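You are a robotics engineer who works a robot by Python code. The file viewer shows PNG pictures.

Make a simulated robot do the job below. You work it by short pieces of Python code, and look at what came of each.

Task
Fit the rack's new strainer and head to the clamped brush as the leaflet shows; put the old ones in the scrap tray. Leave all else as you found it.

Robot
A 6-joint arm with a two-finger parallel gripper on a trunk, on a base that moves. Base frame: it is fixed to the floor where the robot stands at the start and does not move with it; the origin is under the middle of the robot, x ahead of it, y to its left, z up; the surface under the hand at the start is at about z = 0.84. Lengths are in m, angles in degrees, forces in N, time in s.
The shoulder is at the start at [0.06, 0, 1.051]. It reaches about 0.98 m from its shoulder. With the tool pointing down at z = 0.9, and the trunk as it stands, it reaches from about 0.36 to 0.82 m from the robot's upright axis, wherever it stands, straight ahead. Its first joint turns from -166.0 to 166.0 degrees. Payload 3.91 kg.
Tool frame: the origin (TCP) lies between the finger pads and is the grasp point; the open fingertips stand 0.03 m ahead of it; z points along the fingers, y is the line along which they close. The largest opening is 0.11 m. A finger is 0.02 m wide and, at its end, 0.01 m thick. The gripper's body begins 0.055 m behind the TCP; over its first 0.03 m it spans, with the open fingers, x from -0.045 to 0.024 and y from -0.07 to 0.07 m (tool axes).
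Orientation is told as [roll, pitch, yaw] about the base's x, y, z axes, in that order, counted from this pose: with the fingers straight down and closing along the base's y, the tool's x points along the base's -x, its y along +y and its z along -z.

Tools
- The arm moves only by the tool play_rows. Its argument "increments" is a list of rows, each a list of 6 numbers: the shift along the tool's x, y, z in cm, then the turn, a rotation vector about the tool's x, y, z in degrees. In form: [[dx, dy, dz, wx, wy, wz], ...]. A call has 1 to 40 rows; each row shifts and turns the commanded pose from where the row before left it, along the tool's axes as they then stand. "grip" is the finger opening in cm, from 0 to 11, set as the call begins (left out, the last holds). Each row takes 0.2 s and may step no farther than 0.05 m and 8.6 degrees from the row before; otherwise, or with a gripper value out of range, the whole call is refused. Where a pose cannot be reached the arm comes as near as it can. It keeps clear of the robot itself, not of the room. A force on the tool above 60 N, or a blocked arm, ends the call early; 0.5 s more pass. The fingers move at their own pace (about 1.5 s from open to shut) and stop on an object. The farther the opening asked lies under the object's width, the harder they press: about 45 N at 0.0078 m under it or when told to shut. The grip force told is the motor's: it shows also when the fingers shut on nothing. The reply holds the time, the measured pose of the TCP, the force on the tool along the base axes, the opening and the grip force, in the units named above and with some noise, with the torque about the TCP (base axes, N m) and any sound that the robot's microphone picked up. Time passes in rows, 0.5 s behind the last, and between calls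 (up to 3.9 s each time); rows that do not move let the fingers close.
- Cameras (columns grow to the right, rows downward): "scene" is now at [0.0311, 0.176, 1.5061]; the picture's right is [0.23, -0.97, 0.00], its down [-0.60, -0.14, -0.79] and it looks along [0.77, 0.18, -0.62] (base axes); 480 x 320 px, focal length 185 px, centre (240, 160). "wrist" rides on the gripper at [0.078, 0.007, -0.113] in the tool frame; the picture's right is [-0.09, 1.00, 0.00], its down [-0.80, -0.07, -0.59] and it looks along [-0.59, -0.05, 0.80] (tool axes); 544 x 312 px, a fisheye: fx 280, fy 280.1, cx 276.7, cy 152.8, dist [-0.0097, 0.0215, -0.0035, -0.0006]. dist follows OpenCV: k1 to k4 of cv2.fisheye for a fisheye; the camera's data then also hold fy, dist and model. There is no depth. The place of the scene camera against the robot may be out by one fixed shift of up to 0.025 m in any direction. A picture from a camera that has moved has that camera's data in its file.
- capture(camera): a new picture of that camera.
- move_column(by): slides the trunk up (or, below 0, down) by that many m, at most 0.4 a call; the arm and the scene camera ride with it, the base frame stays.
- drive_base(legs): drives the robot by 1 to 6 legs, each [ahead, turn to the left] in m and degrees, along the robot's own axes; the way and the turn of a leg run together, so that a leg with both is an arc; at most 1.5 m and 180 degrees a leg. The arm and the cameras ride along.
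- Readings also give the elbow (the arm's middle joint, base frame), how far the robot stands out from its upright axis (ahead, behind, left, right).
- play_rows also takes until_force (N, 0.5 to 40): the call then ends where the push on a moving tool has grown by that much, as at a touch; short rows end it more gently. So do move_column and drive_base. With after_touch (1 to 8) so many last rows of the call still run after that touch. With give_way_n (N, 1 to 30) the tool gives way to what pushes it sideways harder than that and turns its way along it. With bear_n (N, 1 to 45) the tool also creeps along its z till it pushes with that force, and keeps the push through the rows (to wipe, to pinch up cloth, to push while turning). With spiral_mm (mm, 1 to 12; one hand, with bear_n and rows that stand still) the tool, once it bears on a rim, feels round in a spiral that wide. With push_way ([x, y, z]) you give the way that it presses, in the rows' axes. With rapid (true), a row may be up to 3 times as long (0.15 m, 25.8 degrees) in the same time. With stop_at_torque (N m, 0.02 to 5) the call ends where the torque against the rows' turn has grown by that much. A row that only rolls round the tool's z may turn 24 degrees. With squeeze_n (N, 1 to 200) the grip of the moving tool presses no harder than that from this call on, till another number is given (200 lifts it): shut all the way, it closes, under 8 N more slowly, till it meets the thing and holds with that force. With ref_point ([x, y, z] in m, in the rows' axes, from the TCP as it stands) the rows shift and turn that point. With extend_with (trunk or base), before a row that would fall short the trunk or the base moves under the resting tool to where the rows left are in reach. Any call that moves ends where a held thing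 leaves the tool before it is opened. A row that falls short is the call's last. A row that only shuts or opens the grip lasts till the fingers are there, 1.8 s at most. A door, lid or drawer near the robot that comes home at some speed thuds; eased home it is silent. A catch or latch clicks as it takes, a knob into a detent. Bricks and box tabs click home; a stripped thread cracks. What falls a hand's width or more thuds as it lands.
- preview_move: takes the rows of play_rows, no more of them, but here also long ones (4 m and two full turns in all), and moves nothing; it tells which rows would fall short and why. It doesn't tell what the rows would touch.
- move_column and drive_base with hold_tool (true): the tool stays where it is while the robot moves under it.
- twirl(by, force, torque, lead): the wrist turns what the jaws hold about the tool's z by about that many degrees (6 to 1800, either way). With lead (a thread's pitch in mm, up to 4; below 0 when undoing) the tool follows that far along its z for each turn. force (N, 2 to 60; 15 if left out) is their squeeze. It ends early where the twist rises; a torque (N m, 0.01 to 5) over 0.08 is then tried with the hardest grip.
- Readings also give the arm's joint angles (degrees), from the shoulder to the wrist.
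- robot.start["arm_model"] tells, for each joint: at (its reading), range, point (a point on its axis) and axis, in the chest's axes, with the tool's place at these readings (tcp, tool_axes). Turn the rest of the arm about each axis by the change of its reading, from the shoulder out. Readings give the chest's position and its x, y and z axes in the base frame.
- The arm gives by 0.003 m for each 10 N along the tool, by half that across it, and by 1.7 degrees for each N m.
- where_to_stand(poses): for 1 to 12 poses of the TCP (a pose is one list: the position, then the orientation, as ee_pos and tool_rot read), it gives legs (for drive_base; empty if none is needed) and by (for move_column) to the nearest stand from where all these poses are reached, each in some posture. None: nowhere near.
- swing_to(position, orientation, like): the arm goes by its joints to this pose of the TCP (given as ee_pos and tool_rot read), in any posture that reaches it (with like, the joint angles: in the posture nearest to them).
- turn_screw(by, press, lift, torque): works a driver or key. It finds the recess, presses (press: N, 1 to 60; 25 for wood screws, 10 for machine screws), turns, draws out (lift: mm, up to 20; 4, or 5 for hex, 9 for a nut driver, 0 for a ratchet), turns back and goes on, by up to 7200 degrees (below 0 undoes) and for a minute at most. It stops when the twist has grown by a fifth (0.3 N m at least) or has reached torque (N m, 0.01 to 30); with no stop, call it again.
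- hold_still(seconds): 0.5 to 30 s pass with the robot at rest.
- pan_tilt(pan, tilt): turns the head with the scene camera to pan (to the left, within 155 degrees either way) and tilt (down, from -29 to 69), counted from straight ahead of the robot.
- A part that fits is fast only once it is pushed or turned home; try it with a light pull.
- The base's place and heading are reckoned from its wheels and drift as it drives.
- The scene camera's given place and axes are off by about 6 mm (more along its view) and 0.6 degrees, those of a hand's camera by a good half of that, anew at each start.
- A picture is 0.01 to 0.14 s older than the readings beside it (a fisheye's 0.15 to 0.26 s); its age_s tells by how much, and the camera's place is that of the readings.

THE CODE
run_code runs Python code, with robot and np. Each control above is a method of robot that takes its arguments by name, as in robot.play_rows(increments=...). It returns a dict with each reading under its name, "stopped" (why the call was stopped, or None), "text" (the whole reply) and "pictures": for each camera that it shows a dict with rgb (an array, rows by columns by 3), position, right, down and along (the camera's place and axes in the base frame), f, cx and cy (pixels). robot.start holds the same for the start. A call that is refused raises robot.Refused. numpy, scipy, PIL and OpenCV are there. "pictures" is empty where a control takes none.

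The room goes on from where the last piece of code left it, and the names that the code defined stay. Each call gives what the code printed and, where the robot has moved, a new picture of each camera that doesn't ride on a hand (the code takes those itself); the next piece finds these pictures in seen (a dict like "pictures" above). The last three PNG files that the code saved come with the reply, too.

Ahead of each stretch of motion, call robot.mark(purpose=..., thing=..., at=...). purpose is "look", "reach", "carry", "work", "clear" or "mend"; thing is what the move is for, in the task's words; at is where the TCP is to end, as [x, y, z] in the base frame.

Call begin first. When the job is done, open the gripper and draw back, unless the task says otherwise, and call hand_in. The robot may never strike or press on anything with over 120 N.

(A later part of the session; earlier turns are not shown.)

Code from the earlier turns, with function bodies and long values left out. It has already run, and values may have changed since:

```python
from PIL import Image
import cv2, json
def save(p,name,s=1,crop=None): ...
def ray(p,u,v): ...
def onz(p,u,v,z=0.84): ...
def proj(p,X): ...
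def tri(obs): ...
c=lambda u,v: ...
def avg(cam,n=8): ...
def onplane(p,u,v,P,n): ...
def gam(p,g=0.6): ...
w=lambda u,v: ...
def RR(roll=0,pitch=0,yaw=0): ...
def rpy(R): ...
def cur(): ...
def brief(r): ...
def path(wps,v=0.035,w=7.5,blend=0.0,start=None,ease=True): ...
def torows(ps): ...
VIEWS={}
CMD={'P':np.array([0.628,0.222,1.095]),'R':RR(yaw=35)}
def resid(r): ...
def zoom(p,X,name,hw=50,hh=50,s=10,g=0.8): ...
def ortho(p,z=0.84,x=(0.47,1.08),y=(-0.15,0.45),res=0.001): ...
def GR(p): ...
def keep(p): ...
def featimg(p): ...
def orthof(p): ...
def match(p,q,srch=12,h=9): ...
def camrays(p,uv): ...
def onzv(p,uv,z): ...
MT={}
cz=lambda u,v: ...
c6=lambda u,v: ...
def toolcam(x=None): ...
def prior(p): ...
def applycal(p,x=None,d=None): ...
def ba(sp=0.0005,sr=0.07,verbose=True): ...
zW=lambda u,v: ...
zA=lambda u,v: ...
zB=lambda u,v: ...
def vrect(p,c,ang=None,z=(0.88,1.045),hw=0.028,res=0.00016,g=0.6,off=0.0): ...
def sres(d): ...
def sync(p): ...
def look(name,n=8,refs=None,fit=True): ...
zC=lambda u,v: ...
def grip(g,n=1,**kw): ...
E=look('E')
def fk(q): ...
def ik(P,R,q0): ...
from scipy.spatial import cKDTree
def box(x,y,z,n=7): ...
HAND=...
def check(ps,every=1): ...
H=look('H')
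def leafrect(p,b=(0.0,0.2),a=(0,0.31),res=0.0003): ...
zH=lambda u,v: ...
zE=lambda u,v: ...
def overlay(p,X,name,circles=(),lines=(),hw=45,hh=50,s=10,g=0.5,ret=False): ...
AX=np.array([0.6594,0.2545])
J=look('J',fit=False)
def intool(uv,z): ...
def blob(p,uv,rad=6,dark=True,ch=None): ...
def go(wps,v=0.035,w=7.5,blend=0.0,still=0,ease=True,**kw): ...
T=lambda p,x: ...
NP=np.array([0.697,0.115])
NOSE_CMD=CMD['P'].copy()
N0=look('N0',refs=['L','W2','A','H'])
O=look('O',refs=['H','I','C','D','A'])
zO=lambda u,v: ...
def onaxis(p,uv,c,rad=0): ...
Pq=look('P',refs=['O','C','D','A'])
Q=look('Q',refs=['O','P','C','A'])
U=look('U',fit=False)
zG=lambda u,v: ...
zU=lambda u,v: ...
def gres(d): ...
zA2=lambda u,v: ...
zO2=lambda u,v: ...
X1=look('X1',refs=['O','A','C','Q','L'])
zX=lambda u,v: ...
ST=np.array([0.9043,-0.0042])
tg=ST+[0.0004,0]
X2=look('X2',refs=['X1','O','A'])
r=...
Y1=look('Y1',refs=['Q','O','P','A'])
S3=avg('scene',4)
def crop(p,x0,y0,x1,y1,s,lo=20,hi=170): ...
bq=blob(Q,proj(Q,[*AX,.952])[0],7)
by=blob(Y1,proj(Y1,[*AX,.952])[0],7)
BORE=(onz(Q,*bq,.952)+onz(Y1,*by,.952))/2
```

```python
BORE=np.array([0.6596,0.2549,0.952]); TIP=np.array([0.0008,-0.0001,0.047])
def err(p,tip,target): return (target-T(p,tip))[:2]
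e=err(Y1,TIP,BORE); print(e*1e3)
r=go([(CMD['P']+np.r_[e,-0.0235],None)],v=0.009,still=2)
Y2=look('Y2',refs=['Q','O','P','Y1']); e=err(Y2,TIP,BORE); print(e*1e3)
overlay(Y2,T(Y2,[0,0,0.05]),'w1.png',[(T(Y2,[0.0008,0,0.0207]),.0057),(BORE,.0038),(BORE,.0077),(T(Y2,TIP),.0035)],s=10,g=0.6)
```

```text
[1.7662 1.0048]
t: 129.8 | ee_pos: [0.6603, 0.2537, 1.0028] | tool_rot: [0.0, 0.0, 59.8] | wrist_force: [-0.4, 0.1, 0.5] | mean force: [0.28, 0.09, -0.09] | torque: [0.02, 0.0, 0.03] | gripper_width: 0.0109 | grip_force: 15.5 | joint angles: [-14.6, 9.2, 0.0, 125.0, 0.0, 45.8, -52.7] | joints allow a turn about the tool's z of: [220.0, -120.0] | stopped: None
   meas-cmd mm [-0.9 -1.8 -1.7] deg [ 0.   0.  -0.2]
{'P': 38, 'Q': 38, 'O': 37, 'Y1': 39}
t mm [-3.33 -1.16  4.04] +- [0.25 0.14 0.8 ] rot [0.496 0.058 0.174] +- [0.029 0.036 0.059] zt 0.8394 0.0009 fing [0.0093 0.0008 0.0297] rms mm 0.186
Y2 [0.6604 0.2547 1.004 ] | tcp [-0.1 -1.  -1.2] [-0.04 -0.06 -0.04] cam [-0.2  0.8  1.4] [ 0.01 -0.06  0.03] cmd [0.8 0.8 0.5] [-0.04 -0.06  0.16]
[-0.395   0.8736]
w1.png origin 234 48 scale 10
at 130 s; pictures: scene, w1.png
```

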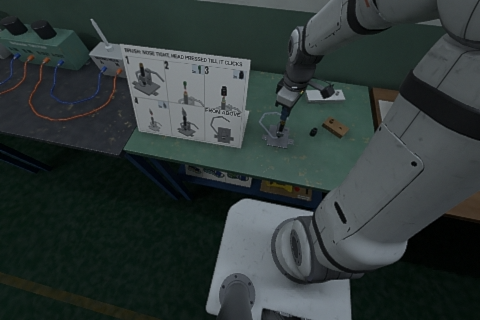

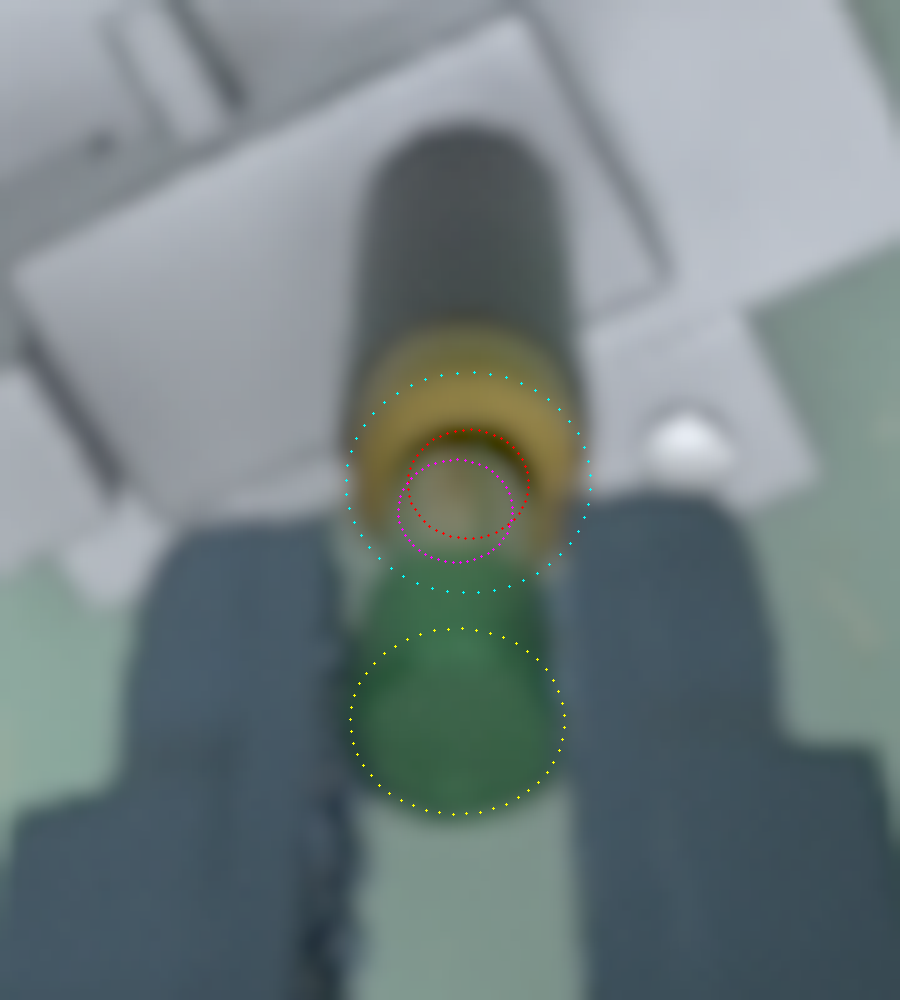

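```python
P1=CMD['P']+np.r_[e,-0.001]
r=go([(P1,None),(np.r_[P1[:2],0.979],None)],v=0.0015,until_force=3,ease=False)
Y3=look('Y3',refs=['Y2','O','P','Y1']); print(err(Y3,TIP,BORE)*1e3)
overlay(Y3,T(Y3,[0,0,0.05]),'w1.png',[(T(Y3,[0.0008,0,0.0207]),.0057),(BORE,.0038),(BORE,.0077)],s=10,g=0.6)
```

```text
t: 131.5 | ee_pos: [0.6603, 0.2563, 0.9996] | tool_rot: [0.0, 0.0, 59.9] | wrist_force: [0.0, 1.1, 0.7] | torque: [0.01, 0.04, 0.03] | gripper_width: 0.0109 | grip_force: 15.2 | joint angles: [-14.8, 9.5, 0.0, 125.4, -0.1, 45.1, -52.5] | joints allow a turn about the tool's z of: [220.0, -120.0] | stopped in row 6: the force on the tool changed by as much as was asked; the commanded pose now lies on the row's line, as far along as the tool got | stopped: stopped in row 6: the force on the tool changed by as much as was asked; the commanded pose now lies on the row's line, as far along as the tool got
   meas-cmd mm [-0.5 -0.1  0. ] deg [ 0.   0.  -0.1]
{'P': 38, 'Y2': 39, 'O': 37, 'Y1': 39}
t mm [-3.29 -1.15  3.99] +- [0.25 0.14 0.8 ] rot [0.495 0.057 0.184] +- [0.028 0.036 0.058] zt 0.8394 0.0009 fing [0.0093 0.0008 0.0297] rms mm 0.181
Y3 [0.6598 0.2556 0.9998] | tcp [ 0.5  0.7 -0.2] [ 0.03 -0.03  0.06] cam [-0.3  0.4  0.4] [0.02 0.   0.08] cmd [ 1.   0.8 -0.2] [ 0.03 -0.03  0.16]
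[0.1875 0.0685]
w1.png origin 234 48 scale 10
at 132 s; pictures: scene, w1.png
```

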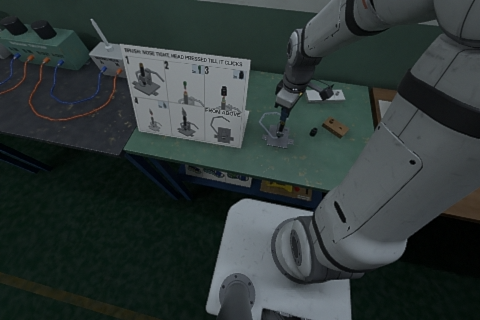

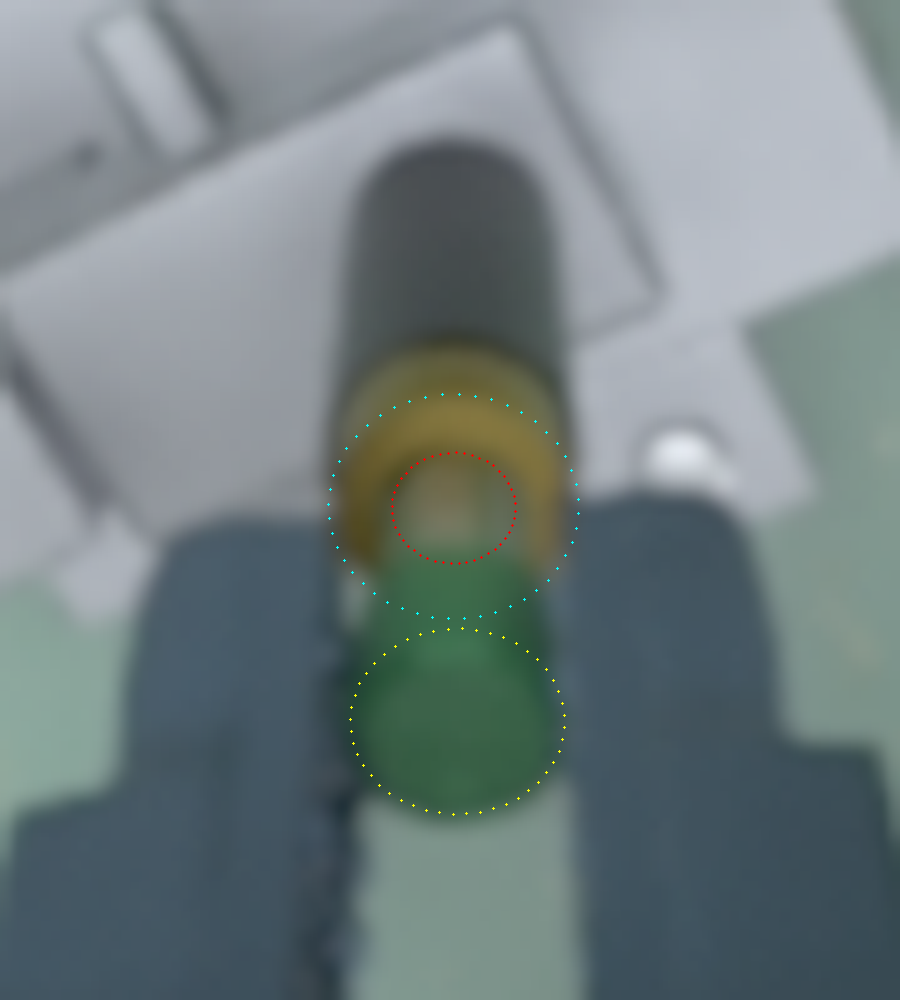

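```python
P1=CMD['P']+CMD['R']@[-0.0008,0,-0.001]
r=go([(CMD['P']+[0,0,0.001],None),(P1,None),(np.r_[P1[:2],0.979],None)],v=0.001,until_force=3,ease=False)
Y4=look('Y4',refs=['Y2','Y3','P','Y1']); print(err(Y4,TIP,BORE)*1e3)
overlay(Y4,T(Y4,[0,0,0.05]),'w1.png',[(T(Y4,[0.0008,0,0.0207]),.0057),(BORE,.0038),(BORE,.0077)],s=10,g=0.6)
```

```text
t: 132.7 | ee_pos: [0.6603, 0.2565, 0.9998] | tool_rot: [-0.2, 0.1, 59.8] | wrist_force: [-0.1, -2.9, 0.1] | torque: [-0.12, 0.02, -0.01] | gripper_width: 0.0109 | grip_force: 15.2 | joint angles: [-14.9, 9.6, 0.0, 125.3, -0.3, 45.2, -52.1] | joints allow a turn about the tool's z of: [220.0, -120.0] | stopped in row 3: the force on the tool changed by as much as was asked; the commanded pose now lies on the row's line, as far along as the tool got | stopped: stopped in row 3: the force on the tool changed by as much as was asked; the commanded pose now lies on the row's line, as far along as the tool got
   meas-cmd mm [-0.5  0.1  0. ] deg [-0.19 -0.12 -0.2 ]
{'P': 38, 'Y2': 39, 'Y3': 40, 'Y1': 39}
t mm [-3.28 -1.17  3.97] +- [0.25 0.14 0.8 ] rot [0.488 0.054 0.184] +- [0.028 0.036 0.057] zt 0.8395 0.0009 fing [0.0093 0.0008 0.0297] rms mm 0.176
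Y4 [0.6598 0.256  0.9998] | tcp [0.5 0.5 0. ] [-0.02 -0.18  0.02] cam [-0.9  0.1  0.5] [-0.13 -0.06 -0.02] cmd [0.9 0.4 0. ] [ 0.17 -0.06  0.22]
[ 0.1204 -0.1992]
w1.png origin 234 48 scale 10
at 133 s; pictures: scene, w1.png
```

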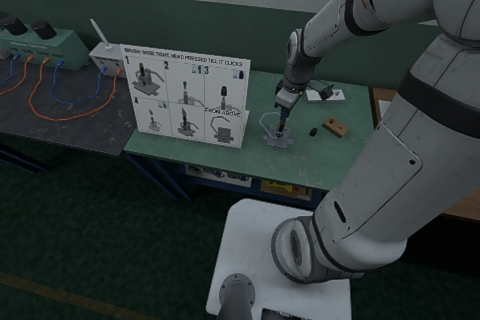

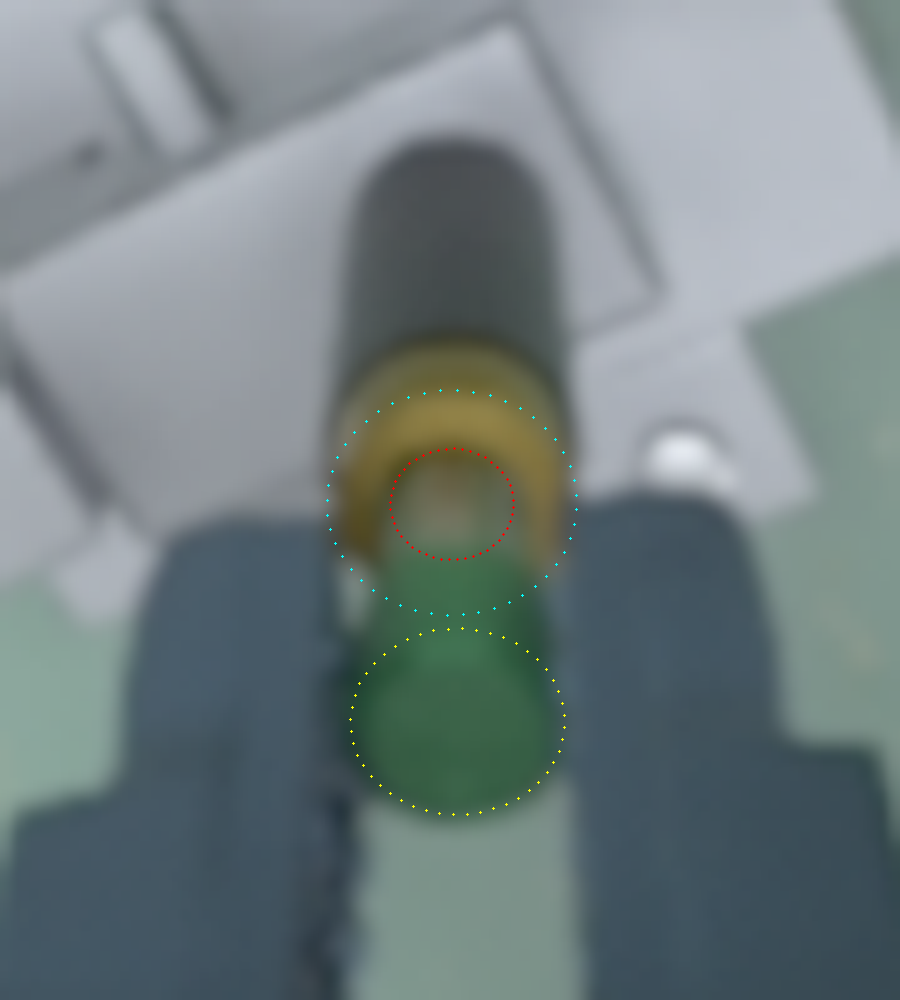

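```python
CMD['P']=np.r_[P1[:2],CMD['P'][2]]
P2=CMD['P']+CMD['R']@[0.0006,0,0.0008]
robot.mark(purpose='work',thing='the new strainer',at=[*AX,0.984])
r=go([(P2,None),(np.r_[P2[:2],0.979],None)],v=0.001,until_force=7,ease=False)
Y5=look('Y5',refs=['Y2','Y3','P','Y1']); print(err(Y5,TIP,BORE)*1e3)
overlay(Y5,T(Y5,[0,0,0.05]),'w1.png',[(T(Y5,[0.0008,0,0.0207]),.0057),(BORE,.0038),(BORE,.0077)],s=10,g=0.6)
```

```text
t: 137.5 | ee_pos: [0.66, 0.2557, 0.9841] | tool_rot: [0.0, 0.1, 59.8] | wrist_force: [-0.5, -0.1, 1.2] | torque: [-0.03, -0.01, 0.01] | gripper_width: 0.0109 | grip_force: 15.3 | joint angles: [-14.7, 11.2, 0.0, 126.2, 0.0, 42.6, -52.6] | joints allow a turn about the tool's z of: [220.0, -120.0] | stopped in row 21: the force on the tool changed by as much as was asked; the commanded pose now lies on the row's line, as far along as the tool got | stopped: stopped in row 21: the force on the tool changed by as much as was asked; the commanded pose now lies on the row's line, as far along as the tool got
   meas-cmd mm [-0.9 -0.9  0. ] deg [-0.09  0.05 -0.2 ]
{'P': 39, 'Y2': 37, 'Y3': 38, 'Y1': 37}
t mm [-3.24 -1.16  3.95] +- [0.24 0.14 0.8 ] rot [0.488 0.049 0.185] +- [0.028 0.035 0.057] zt 0.8395 0.0009 fing [0.0093 0.0008 0.0297] rms mm 0.176
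Y5 [0.6603 0.2554 0.9843] | tcp [-0.3  0.3 -0.2] [-0.11  0.05 -0.04] cam [0.2 0.7 0.2] [-0.03  0.04  0.01] cmd [ 0.6  1.1 -0.2] [-0.03 -0.    0.16]
[-0.3992  0.2016]
w1.png origin 234 48 scale 10
at 137 s; pictures: scene, w1.png
```

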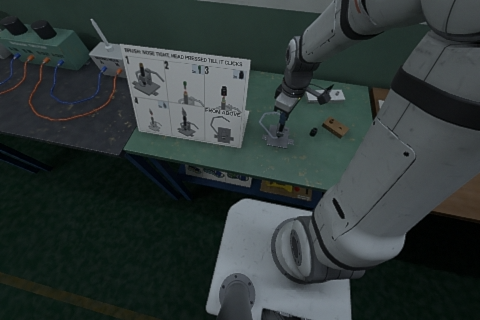

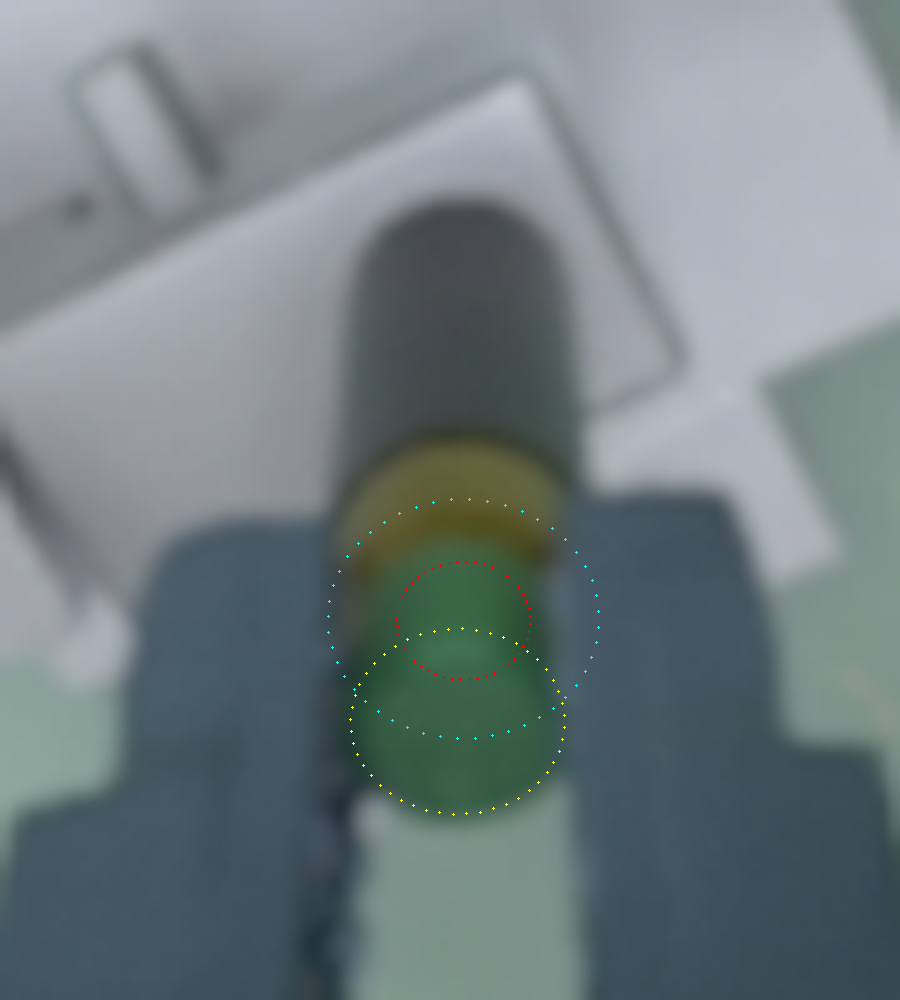

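```python
STR_CMD=CMD['P'].copy()
robot.mark(purpose='clear',thing='the new strainer',at=[*AX,1.025])
r=grip(2.2,n=1)
r=go([(np.r_[CMD['P'][:2],1.022],None)],v=0.02,grip=3.8,still=1)
Z1=look('Z1',refs=['O','Q','Y1']); 
cs=[([*BORE[:2],0.9632],.0057),(BORE,.0057),(BORE,.0077)]
Image.fromarray(np.hstack([overlay(p,[*AX,0.95],'',cs,hw=30,hh=36,ret=True,s=11,g=0.7) for p in (O,Z1)])).save('w1.png')
print('nose',onz(N0,*blob(N0,w(700,359),10),0.8718), onz(X1,*w(1317,217),0.8718),NOSE_CMD)
```

```text
t: 138.0 | ee_pos: [0.6601, 0.2557, 0.9839] | tool_rot: [0.0, 0.1, 59.8] | wrist_force: [-0.4, -0.6, -0.2] | mean force: [-0.18, 0.25, 0.03] | torque: [-0.01, 0.02, -0.02] | gripper_width: 0.0218 | grip_force: 0.0 | joint angles: [-14.7, 11.2, 0.0, 126.3, 0.0, 42.6, -52.6] | joints allow a turn about the tool's z of: [220.0, -120.0] | stopped: None
   meas-cmd mm [-0.8 -0.9 -0.2] deg [-0.09  0.05 -0.2 ]
t: 138.8 | ee_pos: [0.6608, 0.2547, 1.0209] | tool_rot: [0.0, 0.1, 59.8] | wrist_force: [-0.4, -0.3, 0.4] | torque: [0.03, -0.01, -0.02] | gripper_width: 0.0379 | grip_force: 0.1 | joint angles: [-14.6, 7.5, 0.0, 123.9, 0.0, 48.6, -52.7] | joints allow a turn about the tool's z of: [220.0, -120.0] | stopped: None
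   meas-cmd mm [-0.1 -1.9 -1.1] deg [-0.09  0.05 -0.2 ]
{'Q': 29, 'O': 31, 'Y1': 31}
t mm [-3.25 -1.18  3.98] +- [0.24 0.14 0.8 ] rot [0.487 0.045 0.177] +- [0.028 0.035 0.057] zt 0.8395 0.0009 fing [0.0093 0.0008 0.0297] rms mm 0.174
Z1 [0.6604 0.2552 1.0171] | tcp [ 0.4 -0.5  3.8] [-0.07  0.09 -0.05] cam [-0.9 -0.9  5.6] [0.03 0.09 0.05] cmd [0.5 1.3 4.9] [0.02 0.04 0.15]
 origin 249 61 scale 11
 origin 250 49 scale 11
nose [0.6971 0.1149 0.8718] [0.6969 0.1149 0.8718] [0.697  0.115  0.8721]
at 139 s; pictures: scene, w1.png
```

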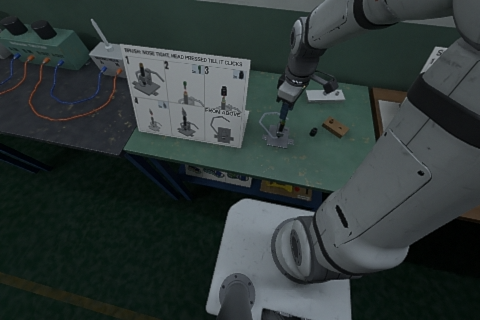

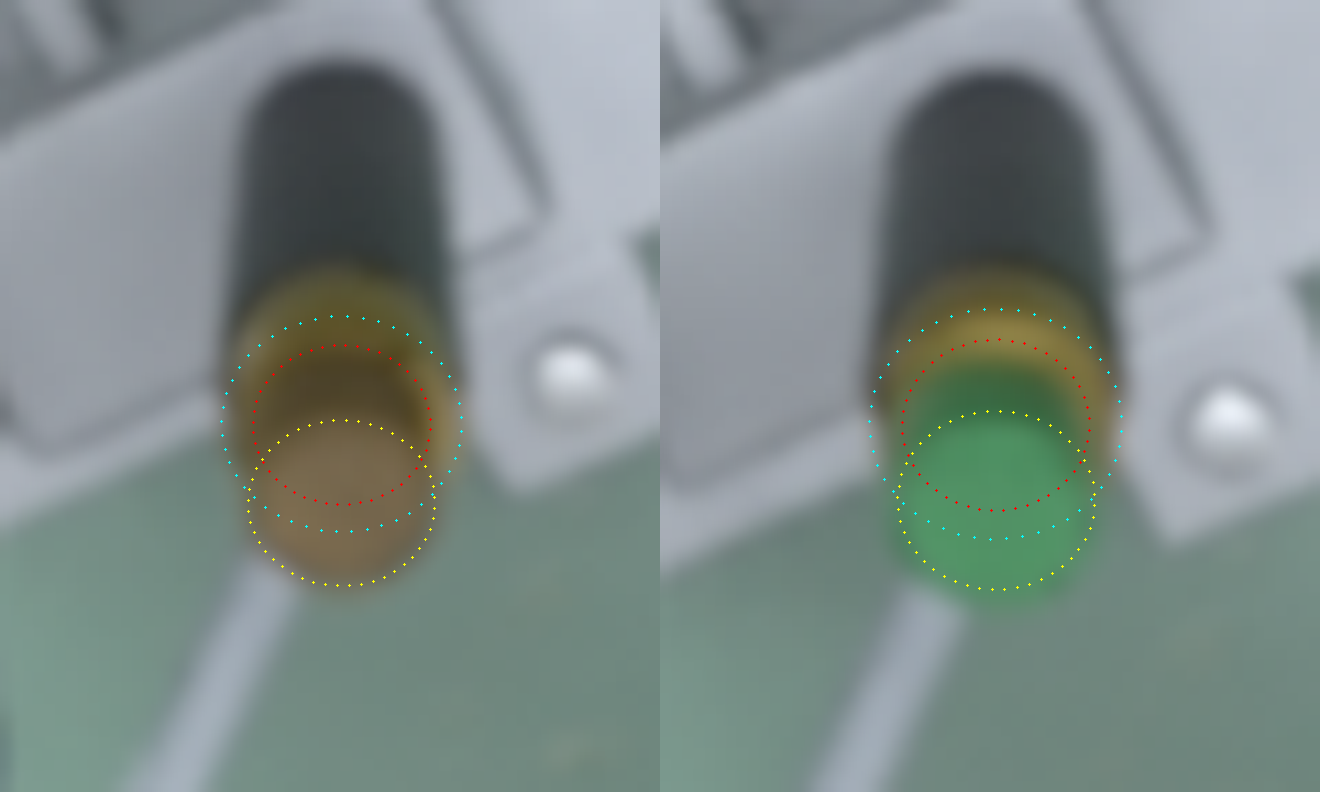

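```python
for k in [k for k in MT if 'Z1' in k]: del MT[k]
robot.mark(purpose='reach',thing="the brush's nose",at=list(NOSE_CMD))
wps=[([0.675,0.19,1.02],RR(yaw=30)),([*NP,0.935],RR(yaw=-8)),([*NP,0.8727],None)]
ps=path(wps,v=0.028,blend=0.6,start=(CMD['P'],CMD['R']))
BR_=np.array([[*AX,z] for z in np.arange(0.85,0.966,0.005)]); KB=cKDTree(BR_)
print([round(KB.query(P+HAND@R.T)[0].min(),3) for P,R in ps])
r=go(wps,v=0.028,blend=0.6,still=2)
N1=look('N1',refs=['N0','L','H']); hb=blob(N1,w(700,359),10); print(intool(hb,N1['tP'][2]-0.8718))
overlay(N1,T(N1,[0,0,0.03]),'w2.png',[(T(N1,[0,0,0.033]),.012),(T(N1,[0,0,0]),.0047)],s=8,g=0.45)
```

```text
[np.float64(0.027), np.float64(0.027), np.float64(0.027), np.float64(0.027), np.float64(0.03), np.float64(0.038), np.float64(0.048), np.float64(0.062), np.float64(0.074), np.float64(0.067), np.float64(0.065), np.float64(0.066), np.float64(0.066), np.float64(0.064), np.float64(0.064)]
t: 142.1 | ee_pos: [0.6961, 0.1156, 0.8705] | tool_rot: [0.2, -0.1, -7.9] | wrist_force: [0.2, 0.2, -0.3] | mean force: [0.11, -0.27, -0.41] | torque: [0.03, -0.04, 0.02] | gripper_width: 0.0379 | grip_force: 0.1 | joint angles: [4.7, 28.8, 0.0, 122.7, 0.4, 28.6, -4.5] | joints allow a turn about the tool's z of: [170.0, -170.0] | stopped: None
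   meas-cmd mm [-0.9  0.6 -2.2] deg [ 0.18 -0.13  0.1 ]
{'L': 7, 'N0': 12, 'H': 5}
t mm [-3.32 -1.16  4.06] +- [0.24 0.14 0.8 ] rot [0.489 0.051 0.185] +- [0.027 0.035 0.057] zt 0.8394 0.0008 fing [0.0093 0.0008 0.0297] rms mm 0.177
N1 [0.6963 0.1148 0.8714] | tcp [-0.2  0.8 -0.9] [ 0.03 -0.02  0.11] cam [-0.7  0.1  0.9] [ 0.02 -0.03 -0.08] cmd [0.7 0.2 1.3] [-0.15  0.1   0.01]
[-0.0006  0.0003 -0.0004]
w2.png origin 234 63 scale 8
at 142 s; pictures: scene, w2.png
```

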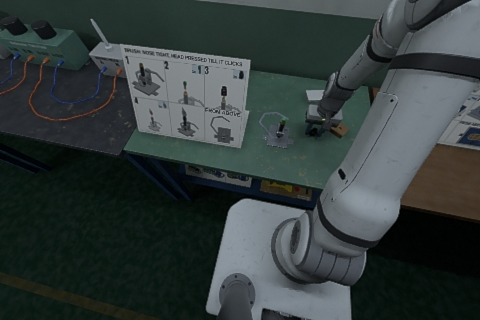

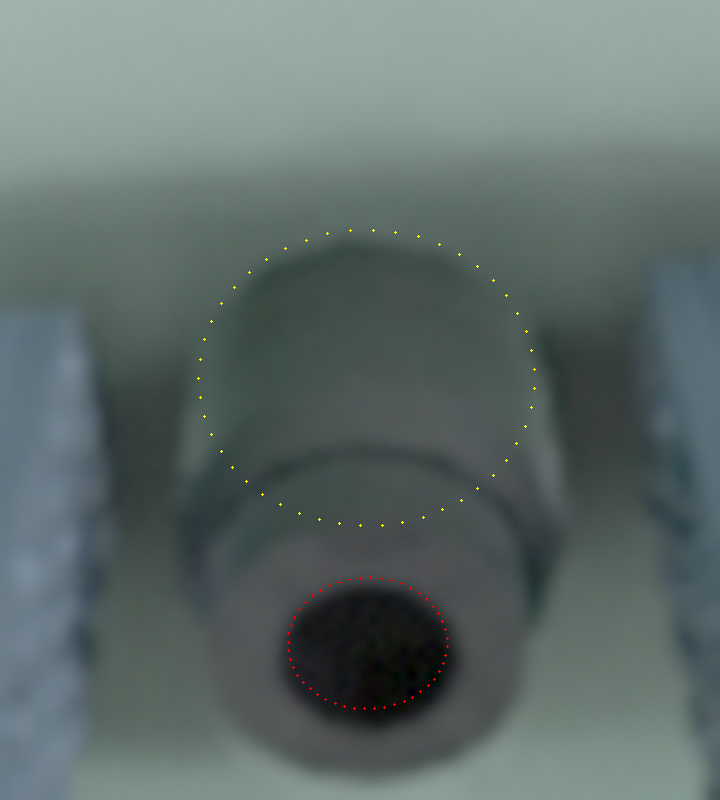

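```python
r=go([(CMD['P']+[0.0004,0,0.0004],None)],still=7,grip=0,squeeze_n=20)
robot.mark(purpose='carry',thing="the brush's nose",at=[*AX,0.982])
if 0.022<r['gripper_width']<0.026 and r['grip_force']>8:
    tgt=np.array([0.6598,0.2558])
    wps=[([*NP,0.93],None),([0.688,0.15,1.02],None),([0.663,0.24,1.026],None),([*tgt,1.004],None)]
    ps=path(wps,v=0.028,blend=0.5,start=(CMD['P'],CMD['R'])); print([round(float(KB.query(P+HAND@R.T)[0].min()),3) for P,R in ps])
    r=go(wps,v=0.028,blend=0.5,still=2)
    for k in ('H','I'): MT[k,'J']=match(VIEWS[k],J,srch=5)
    N2=look('N2',refs=['H','I','J','A'])
    for nm in ('I','J','N2'):
        p=VIEWS[nm]; hb=blob(p,w(700,359),12); print(nm,p['tP'],rpy(p['tR']),'hole in tool',intool(hb,0),'axis in tool',p['tR'].T@(np.r_[AX,0.952]-p['tP']))
    overlay(N2,T(N2,[0,0,0.04]),'w1.png',[(T(N2,[0,0,0.033]),.012),(T(N2,[0,0,0]),.0047),([*AX,0.9435],.0077),([*AX,0.899],.0075)],s=9,g=0.5)
```

```text
t: 144.9 | ee_pos: [0.6974, 0.1141, 0.8736] | tool_rot: [0.2, -0.1, -7.9] | wrist_force: [-0.2, -0.7, 0.4] | mean force: [-0.2, 0.1, 0.11] | torque: [-0.02, -0.04, 0.0] | gripper_width: 0.0242 | grip_force: 16.7 | joint angles: [4.7, 28.7, 0.0, 122.5, 0.4, 28.9, -4.5] | joints allow a turn about the tool's z of: [170.0, -170.0] | stopped: None
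   meas-cmd mm [ 0.  -0.9  0.5] deg [ 0.18 -0.13  0.1 ]
[0.064, 0.064, 0.067, 0.067, 0.072, 0.084, 0.083, 0.07, 0.048, 0.032, 0.027, 0.016, 0.009]
t: 147.8 | ee_pos: [0.6584, 0.255, 1.0047] | tool_rot: [0.2, 0.0, -7.9] | wrist_force: [-0.4, -0.5, -0.5] | mean force: [0.22, 0.09, -0.56] | torque: [-0.04, 0.01, -0.01] | gripper_width: 0.0242 | grip_force: 16.7 | joint angles: [-14.5, 8.9, 0.0, 125.3, 0.3, 45.8, 14.9] | joints allow a turn about the tool's z of: [150.0, -180.0] | stopped: None
   meas-cmd mm [-1.4 -0.8  0.7] deg [ 0.2  -0.03  0.1 ]
{'I': 24, 'H': 22, 'J': 28, 'A': 9}
t mm [-3.43 -1.16  4.18] +- [0.23 0.13 0.79] rot [0.491 0.063 0.178] +- [0.026 0.033 0.055] zt 0.8392 0.0008 fing [0.0093 0.0008 0.0297] rms mm 0.19
N2 [0.6591 0.2546 1.0042] | tcp [-0.7  0.4  0.5] [ 0.07 -0.12  0.12] cam [-1.7 -0.2  0.9] [-0.09 -0.17 -0.01] cmd [ 0.7  1.2 -0.2] [-0.13 -0.09  0.02]
I [0.6599 0.2548 0.9749] [ 0.1904  0.0348 -8.0315] hole in tool [-0.0004  0.0001  0.    ] axis in tool [ 0.0004 -0.0004  0.0229]
J [0.6598 0.255  0.9849] [ 0.1163 -0.4989 -8.0371] hole in tool [-0.0005  0.0001  0.    ] axis in tool [ 0.0006 -0.0006  0.0328]
N2 [0.6591 0.2546 1.0042] [ 0.1175  0.106  -8.0168] hole in tool [0.0005 0.0001 0.    ] axis in tool [-0.0004 -0.0002  0.0522]
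w1.png origin 234 55 scale 9
at 148 s; pictures: scene, w1.png
```

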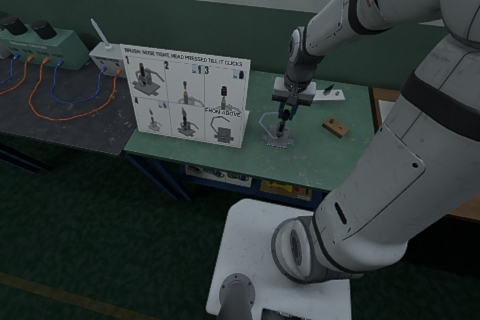

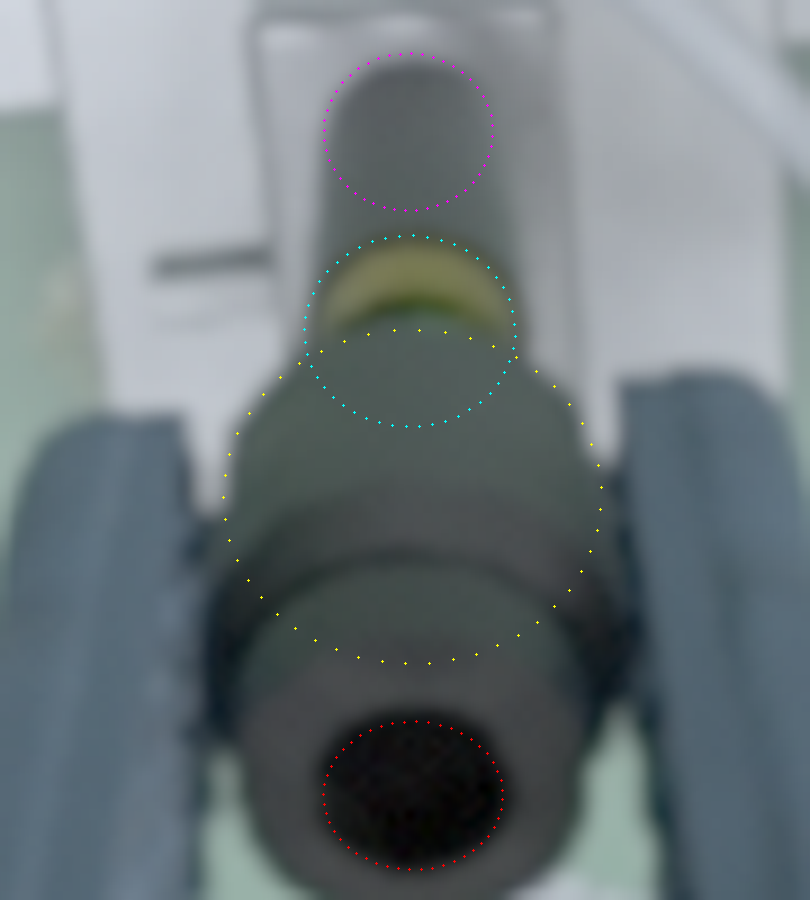

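```python
P1=CMD['P']+CMD['R']@[-0.0006,0.0004,0.004]
r=go([(P1,None),(np.r_[P1[:2],0.974],None)],v=0.002,until_force=5,ease=False)
N3=look('N3',refs=['H','I','J','N2']); p=N3; print('hole in tool',intool(blob(p,w(700,359),12),0),'axis in tool',p['tR'].T@(np.r_[AX,0.952]-p['tP']))
overlay(N3,T(N3,[0,0,0.04]),'w1.png',[(T(N3,[0,0,0.033]),.012),(T(N3,[0,0,0]),.0047),([*AX,0.9435],.0077),([*AX,0.899],.0075)],s=9,g=0.5)
```

```text
t: 150.9 | ee_pos: [0.6596, 0.2553, 0.9855] | tool_rot: [0.2, -0.1, -7.9] | wrist_force: [-0.4, 0.4, 1.2] | torque: [0.0, 0.0, -0.03] | gripper_width: 0.0242 | grip_force: 16.3 | joint angles: [-14.6, 11.0, 0.0, 126.4, 0.3, 42.6, 14.9] | joints allow a turn about the tool's z of: [150.0, -180.0] | stopped in row 13: the force on the tool changed by as much as was asked; the commanded pose now lies on the row's line, as far along as the tool got | stopped: stopped in row 13: the force on the tool changed by as much as was asked; the commanded pose now lies on the row's line, as far along as the tool got
   meas-cmd mm [-0.8 -0.8  0. ] deg [ 0.18 -0.13  0.1 ]
{'I': 26, 'H': 22, 'J': 28, 'N2': 26}
t mm [-3.47 -1.15  4.19] +- [0.22 0.13 0.79] rot [0.494 0.071 0.174] +- [0.025 0.033 0.055] zt 0.8393 0.0008 fing [0.0093 0.0007 0.0297] rms mm 0.228
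N3 [0.6594 0.2555 0.9851] | tcp [ 0.2 -0.2  0.4] [-0.01 -0.07  0.08] cam [-0.6  0.1  0.5] [-0.01 -0.04 -0.17] cmd [1.1 0.6 0.4] [-0.19  0.06 -0.02]
hole in tool [ 0.0005  0.0001 -0.    ] axis in tool [-0.0002 -0.0011  0.0331]
w1.png origin 234 55 scale 9
at 151 s; pictures: scene, w1.png
```

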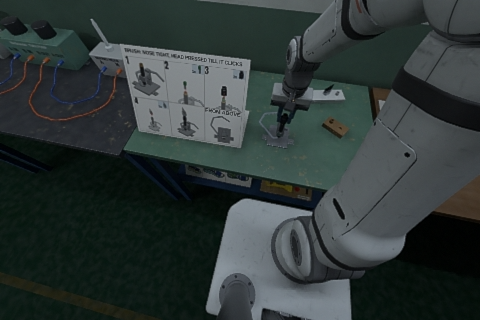

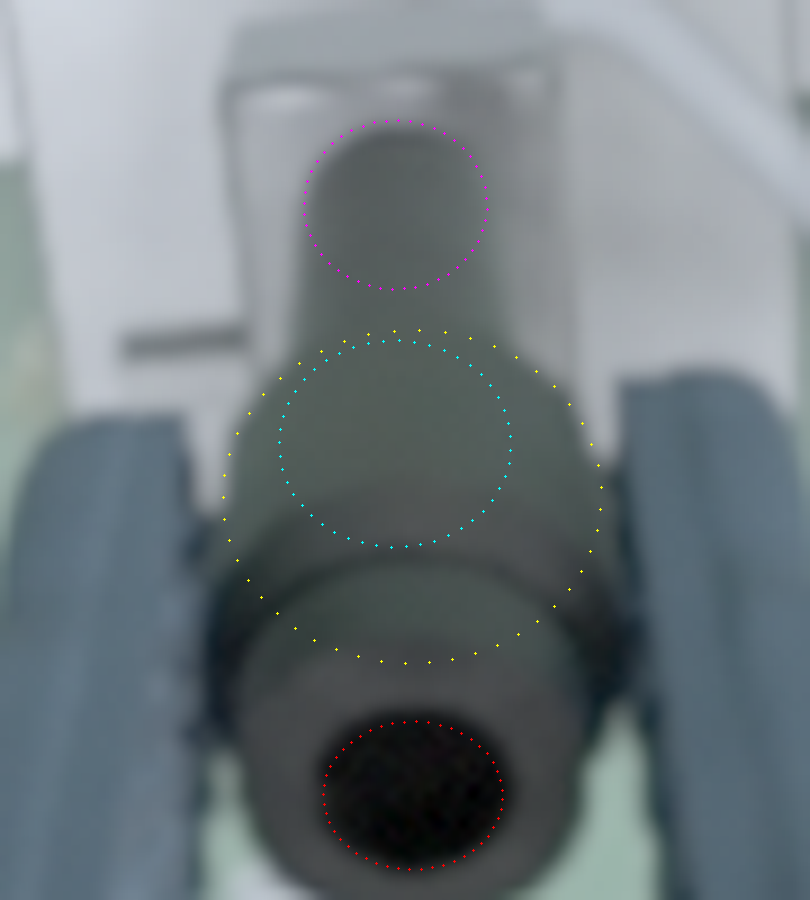

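```python
P1=CMD['P']+CMD['R']@[-0.0002,-0.0007,-0.0003]
r=go([(P1,None)],still=2)
r=go([(np.r_[P1[:2],0.975],None)],v=0.001,until_force=8,ease=False)
N4=look('N4',refs=['I','J','N2']); p=N4; print('hole in tool',intool(blob(p,w(700,359),12),0),'axis in tool',p['tR'].T@(np.r_[AX,0.952]-p['tP']))
```

```text
t: 151.5 | ee_pos: [0.6596, 0.2553, 0.9855] | tool_rot: [0.2, -0.1, -7.9] | wrist_force: [0.6, -1.0, 1.1] | mean force: [-0.12, 0.37, 1.14] | torque: [0.0, -0.03, 0.01] | gripper_width: 0.0242 | grip_force: 16.4 | joint angles: [-14.6, 11.0, 0.0, 126.4, 0.3, 42.6, 14.9] | joints allow a turn about the tool's z of: [150.0, -180.0] | stopped: None
   meas-cmd mm [-1.  -0.1 -0.3] deg [ 0.18 -0.13  0.1 ]
t: 154.0 | ee_pos: [0.6609, 0.2541, 0.979] | tool_rot: [0.2, -0.1, -7.9] | wrist_force: [0.2, -0.5, 0.4] | torque: [-0.02, 0.01, -0.01] | gripper_width: 0.0242 | grip_force: 18.0 | joint angles: [-14.5, 11.5, 0.0, 126.6, 0.3, 41.9, 14.8] | joints allow a turn about the tool's z of: [150.0, -180.0] | stopped in row 10: the force on the tool changed by as much as was asked; the commanded pose now lies on the row's line, as far along as the tool got | stopped: stopped in row 10: the force on the tool changed by as much as was asked; the commanded pose now lies on the row's line, as far along as the tool got
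   meas-cmd mm [ 0.3 -1.3  0. ] deg [ 0.18 -0.13  0.1 ]
{'I': 26, 'J': 26, 'N2': 24}
t mm [-3.46 -1.12  4.17] +- [0.22 0.13 0.79] rot [0.503 0.075 0.177] +- [0.025 0.033 0.055] zt 0.8394 0.0008 fing [0.0093 0.0008 0.0297] rms mm 0.257
N4 [0.66   0.2549 0.9798] | tcp [ 0.9 -0.8 -0.8] [ 0.06 -0.09  0.11] cam [-0.5  0.1 -0.1] [ 0.05  0.01 -0.03] cmd [ 0.5  0.5 -0.8] [-0.12  0.04  0.01]
hole in tool [0.0001 0.0002 0.    ] axis in tool [ 0.0006 -0.0005  0.0278]
at 154 s; pictures: scene
```

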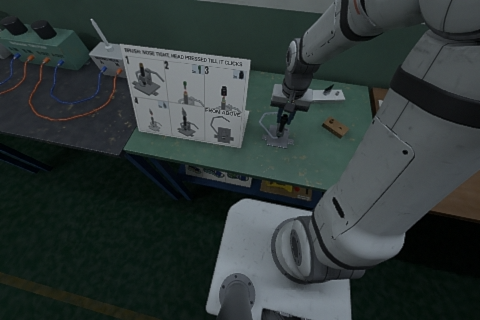

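```python
robot.mark(purpose='work',thing="the brush's nose",at=[*AX,0.9755])
xy=CMD['P'][:2].copy()
r=brief(robot.twirl(by=1440,force=25,torque=0.15,lead=1.5))
CMD['P']=np.r_[xy,cur()[0][2]]; CMD['R']=RR(yaw=r['tool_rot'][2])
N5=look('N5',refs=['I','J','N4','P','A']); save(N5,'w0.png',2)
overlay(N5,[*AX,0.96],'w1.png',[([*AX,0.9764],.009),([*AX,0.9764],.0047),([*AX,0.9438],.012)],s=9,g=0.5)
S3=avg('scene',6); save(gam(S3,0.7),'s1.png',12,(245,75,325,155))
```

```text
t: 202.8 | ee_pos: [0.6595, 0.2555, 0.974] | tool_rot: [0.3, -1.0, 29.0] | wrist_force: [0.2, 0.7, 0.1] | mean force: [-0.21, -0.14, 0.19] | torque: [0.01, 0.03, 0.02] | gripper_width: 0.0381 | grip_force: 0.1 | joint angles: [-14.3, 11.7, 0.0, 127.5, 0.9, 40.0, -22.8] | fingers rolled: 1098.0 | strokes: 9 | stopped: the twist at the wrist rose to the torque asked for | stopped: the twist at the wrist rose to the torque asked for
{'P': 12, 'N4': 6, 'I': 6, 'J': 5, 'A': 22}
t mm [-3.5  -1.14  4.2 ] +- [0.21 0.13 0.79] rot [0.499 0.083 0.172] +- [0.025 0.031 0.054] zt 0.8393 0.0008 fing [0.0093 0.0007 0.0297] rms mm 0.255
N5 [0.6591 0.2547 0.9746] | tcp [ 0.4  0.8 -0.6] [0.04 0.03 0.09] cam [-1.  -0.7  0.4] [-0.08 -0.07  0.  ] cmd [ 1.4  0.7 -0.6] [-0.71  0.76  0.09]
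w1.png origin 234 77 scale 9
at 203 s; pictures: scene, w0.png, w1.png, s1.png
```

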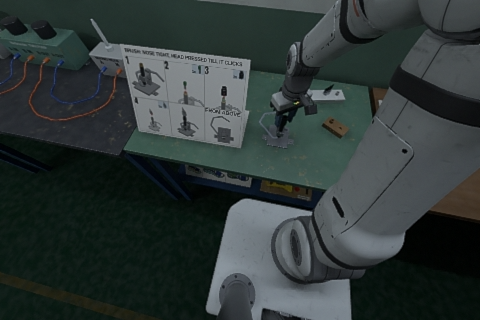

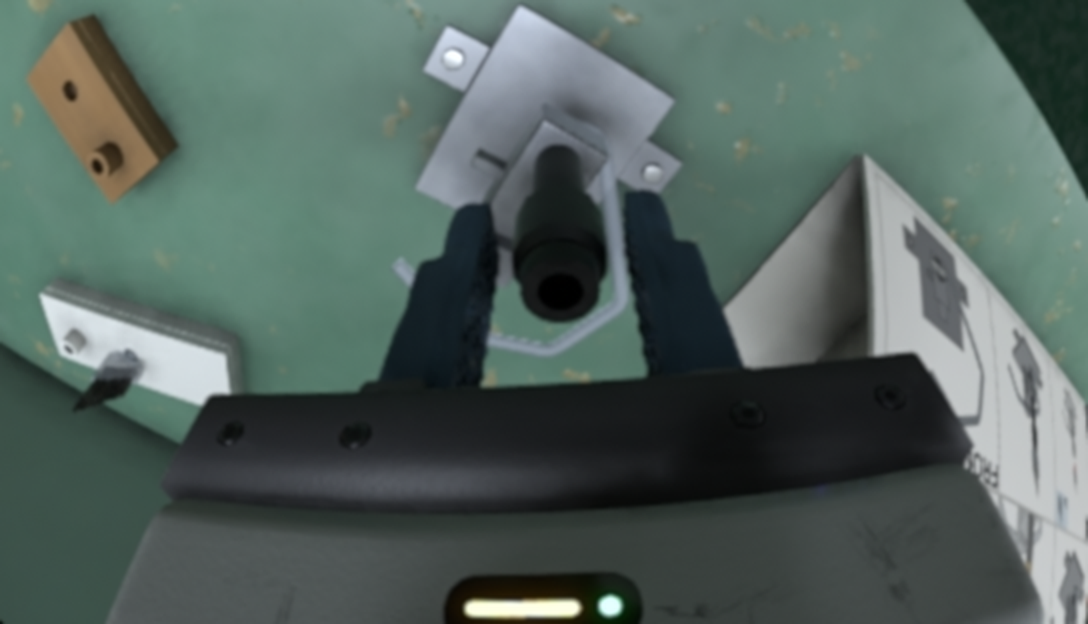

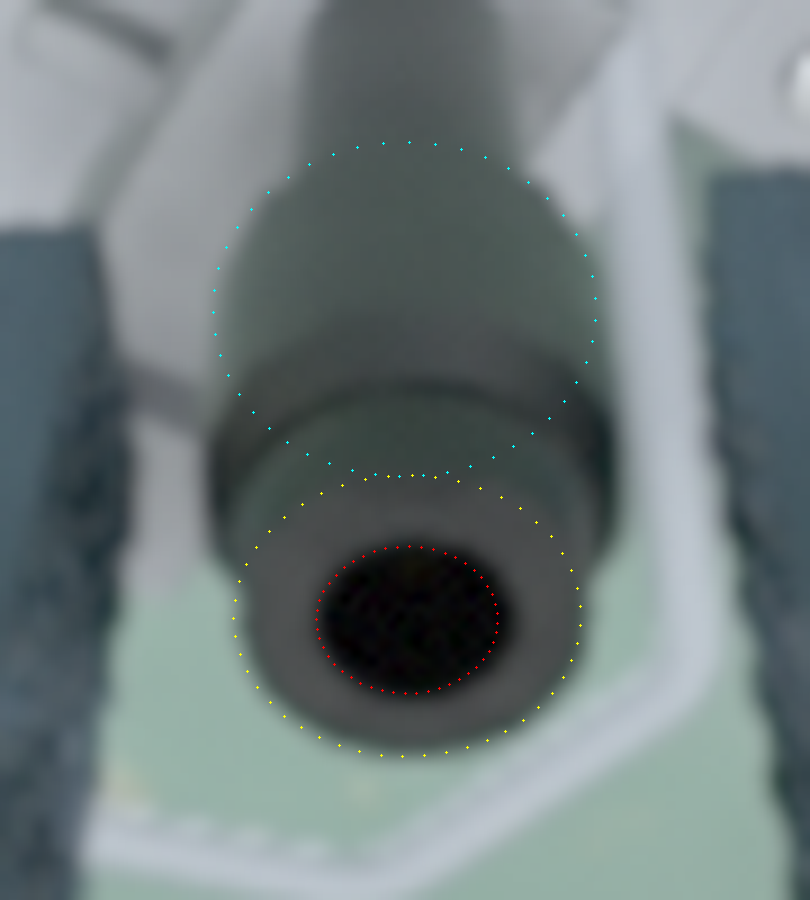

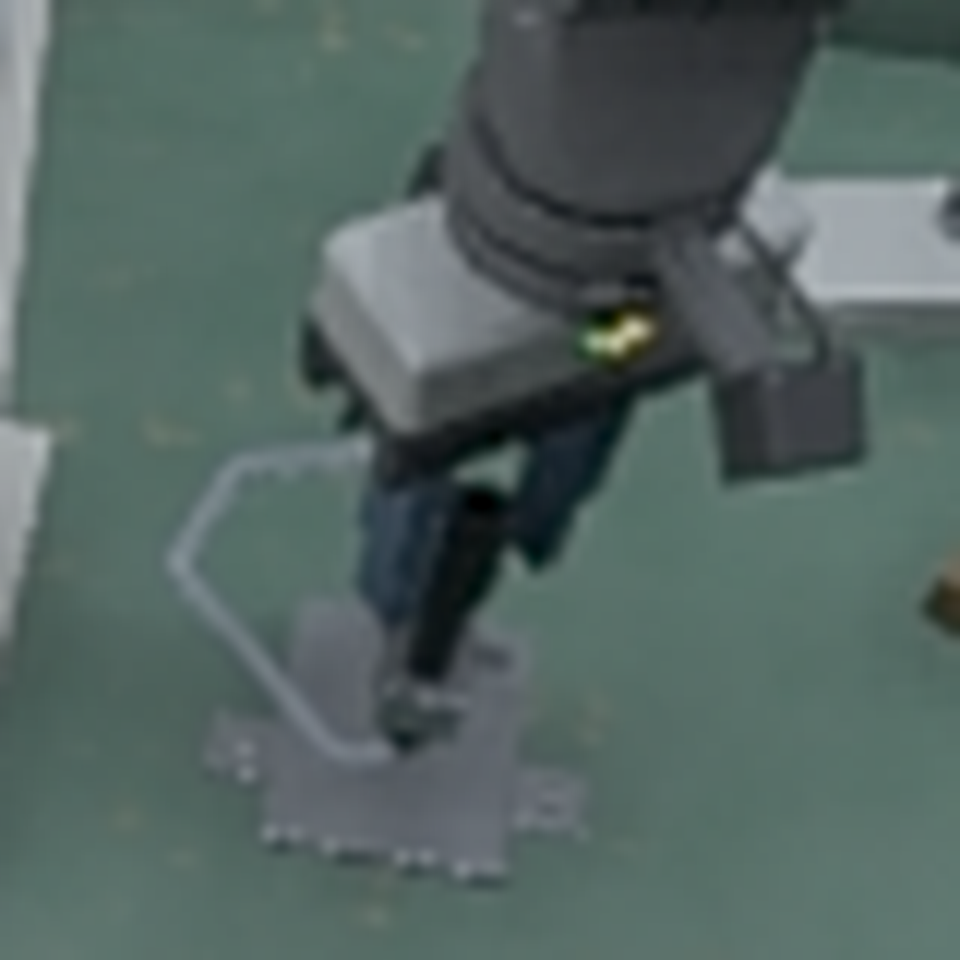

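```python
sync(N5)
r=go([([0.6594,0.2549,0.975],RR(yaw=29))],still=6,grip=0,squeeze_n=40)
y0=r['tool_rot'][2]
r=brief(robot.play_rows(increments=[[0,0,0,0,0,1.5]]*16,stop_at_torque=0.25))
print('turned',y0-r['tool_rot'][2])
```

```text
t: 204.3 | ee_pos: [0.6599, 0.2559, 0.9737] | tool_rot: [0.0, -0.1, 29.1] | wrist_force: [-1.3, 1.3, -0.7] | mean force: [-0.29, 0.05, -0.13] | torque: [0.03, 0.08, 0.17] | gripper_width: 0.0237 | grip_force: 36.9 | joint angles: [-14.6, 12.1, 0.0, 127.0, 0.0, 40.8, -21.9] | joints allow a turn about the tool's z of: [190.0, -150.0] | stopped: None
   meas-cmd mm [ 0.5  1.  -1.3] deg [ 0.05 -0.09  0.1 ]
t: 210.8 | ee_pos: [0.6598, 0.2556, 0.9737] | tool_rot: [0.0, 0.0, 5.5] | wrist_force: [-1.0, 0.0, -2.5] | torque: [0.07, 0.04, 0.25] | gripper_width: 0.0239 | grip_force: 36.0 | joint angles: [-14.6, 12.1, 0.0, 127.0, 0.0, 40.9, 1.6] | joints allow a turn about the tool's z of: [170.0, -170.0] | stopped: None
turned 23.6
at 211 s; pictures: scene
```

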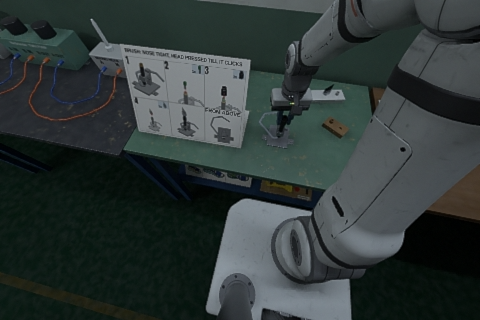

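```python
r=brief(robot.play_rows(increments=[[0,0,0,0,0,1.5]]*12,stop_at_torque=0.15))
print('turned',y0-r['tool_rot'][2])
```

```text
t: 216.3 | ee_pos: [0.6606, 0.2549, 0.974] | tool_rot: [-0.1, 0.3, -12.3] | wrist_force: [-1.8, 1.4, -0.2] | torque: [0.04, -0.03, 0.1] | gripper_width: 0.0229 | grip_force: 31.6 | joint angles: [-14.5, 12.3, 0.0, 126.8, 0.2, 41.2, 19.4] | joints allow a turn about the tool's z of: [150.0, -190.0] | stopped in row 12: the torque grew by the amount asked; the commanded pose is now the measured one | stopped: stopped in row 12: the torque grew by the amount asked; the commanded pose is now the measured one
turned 41.400000000000006
at 216 s; pictures: scene
```

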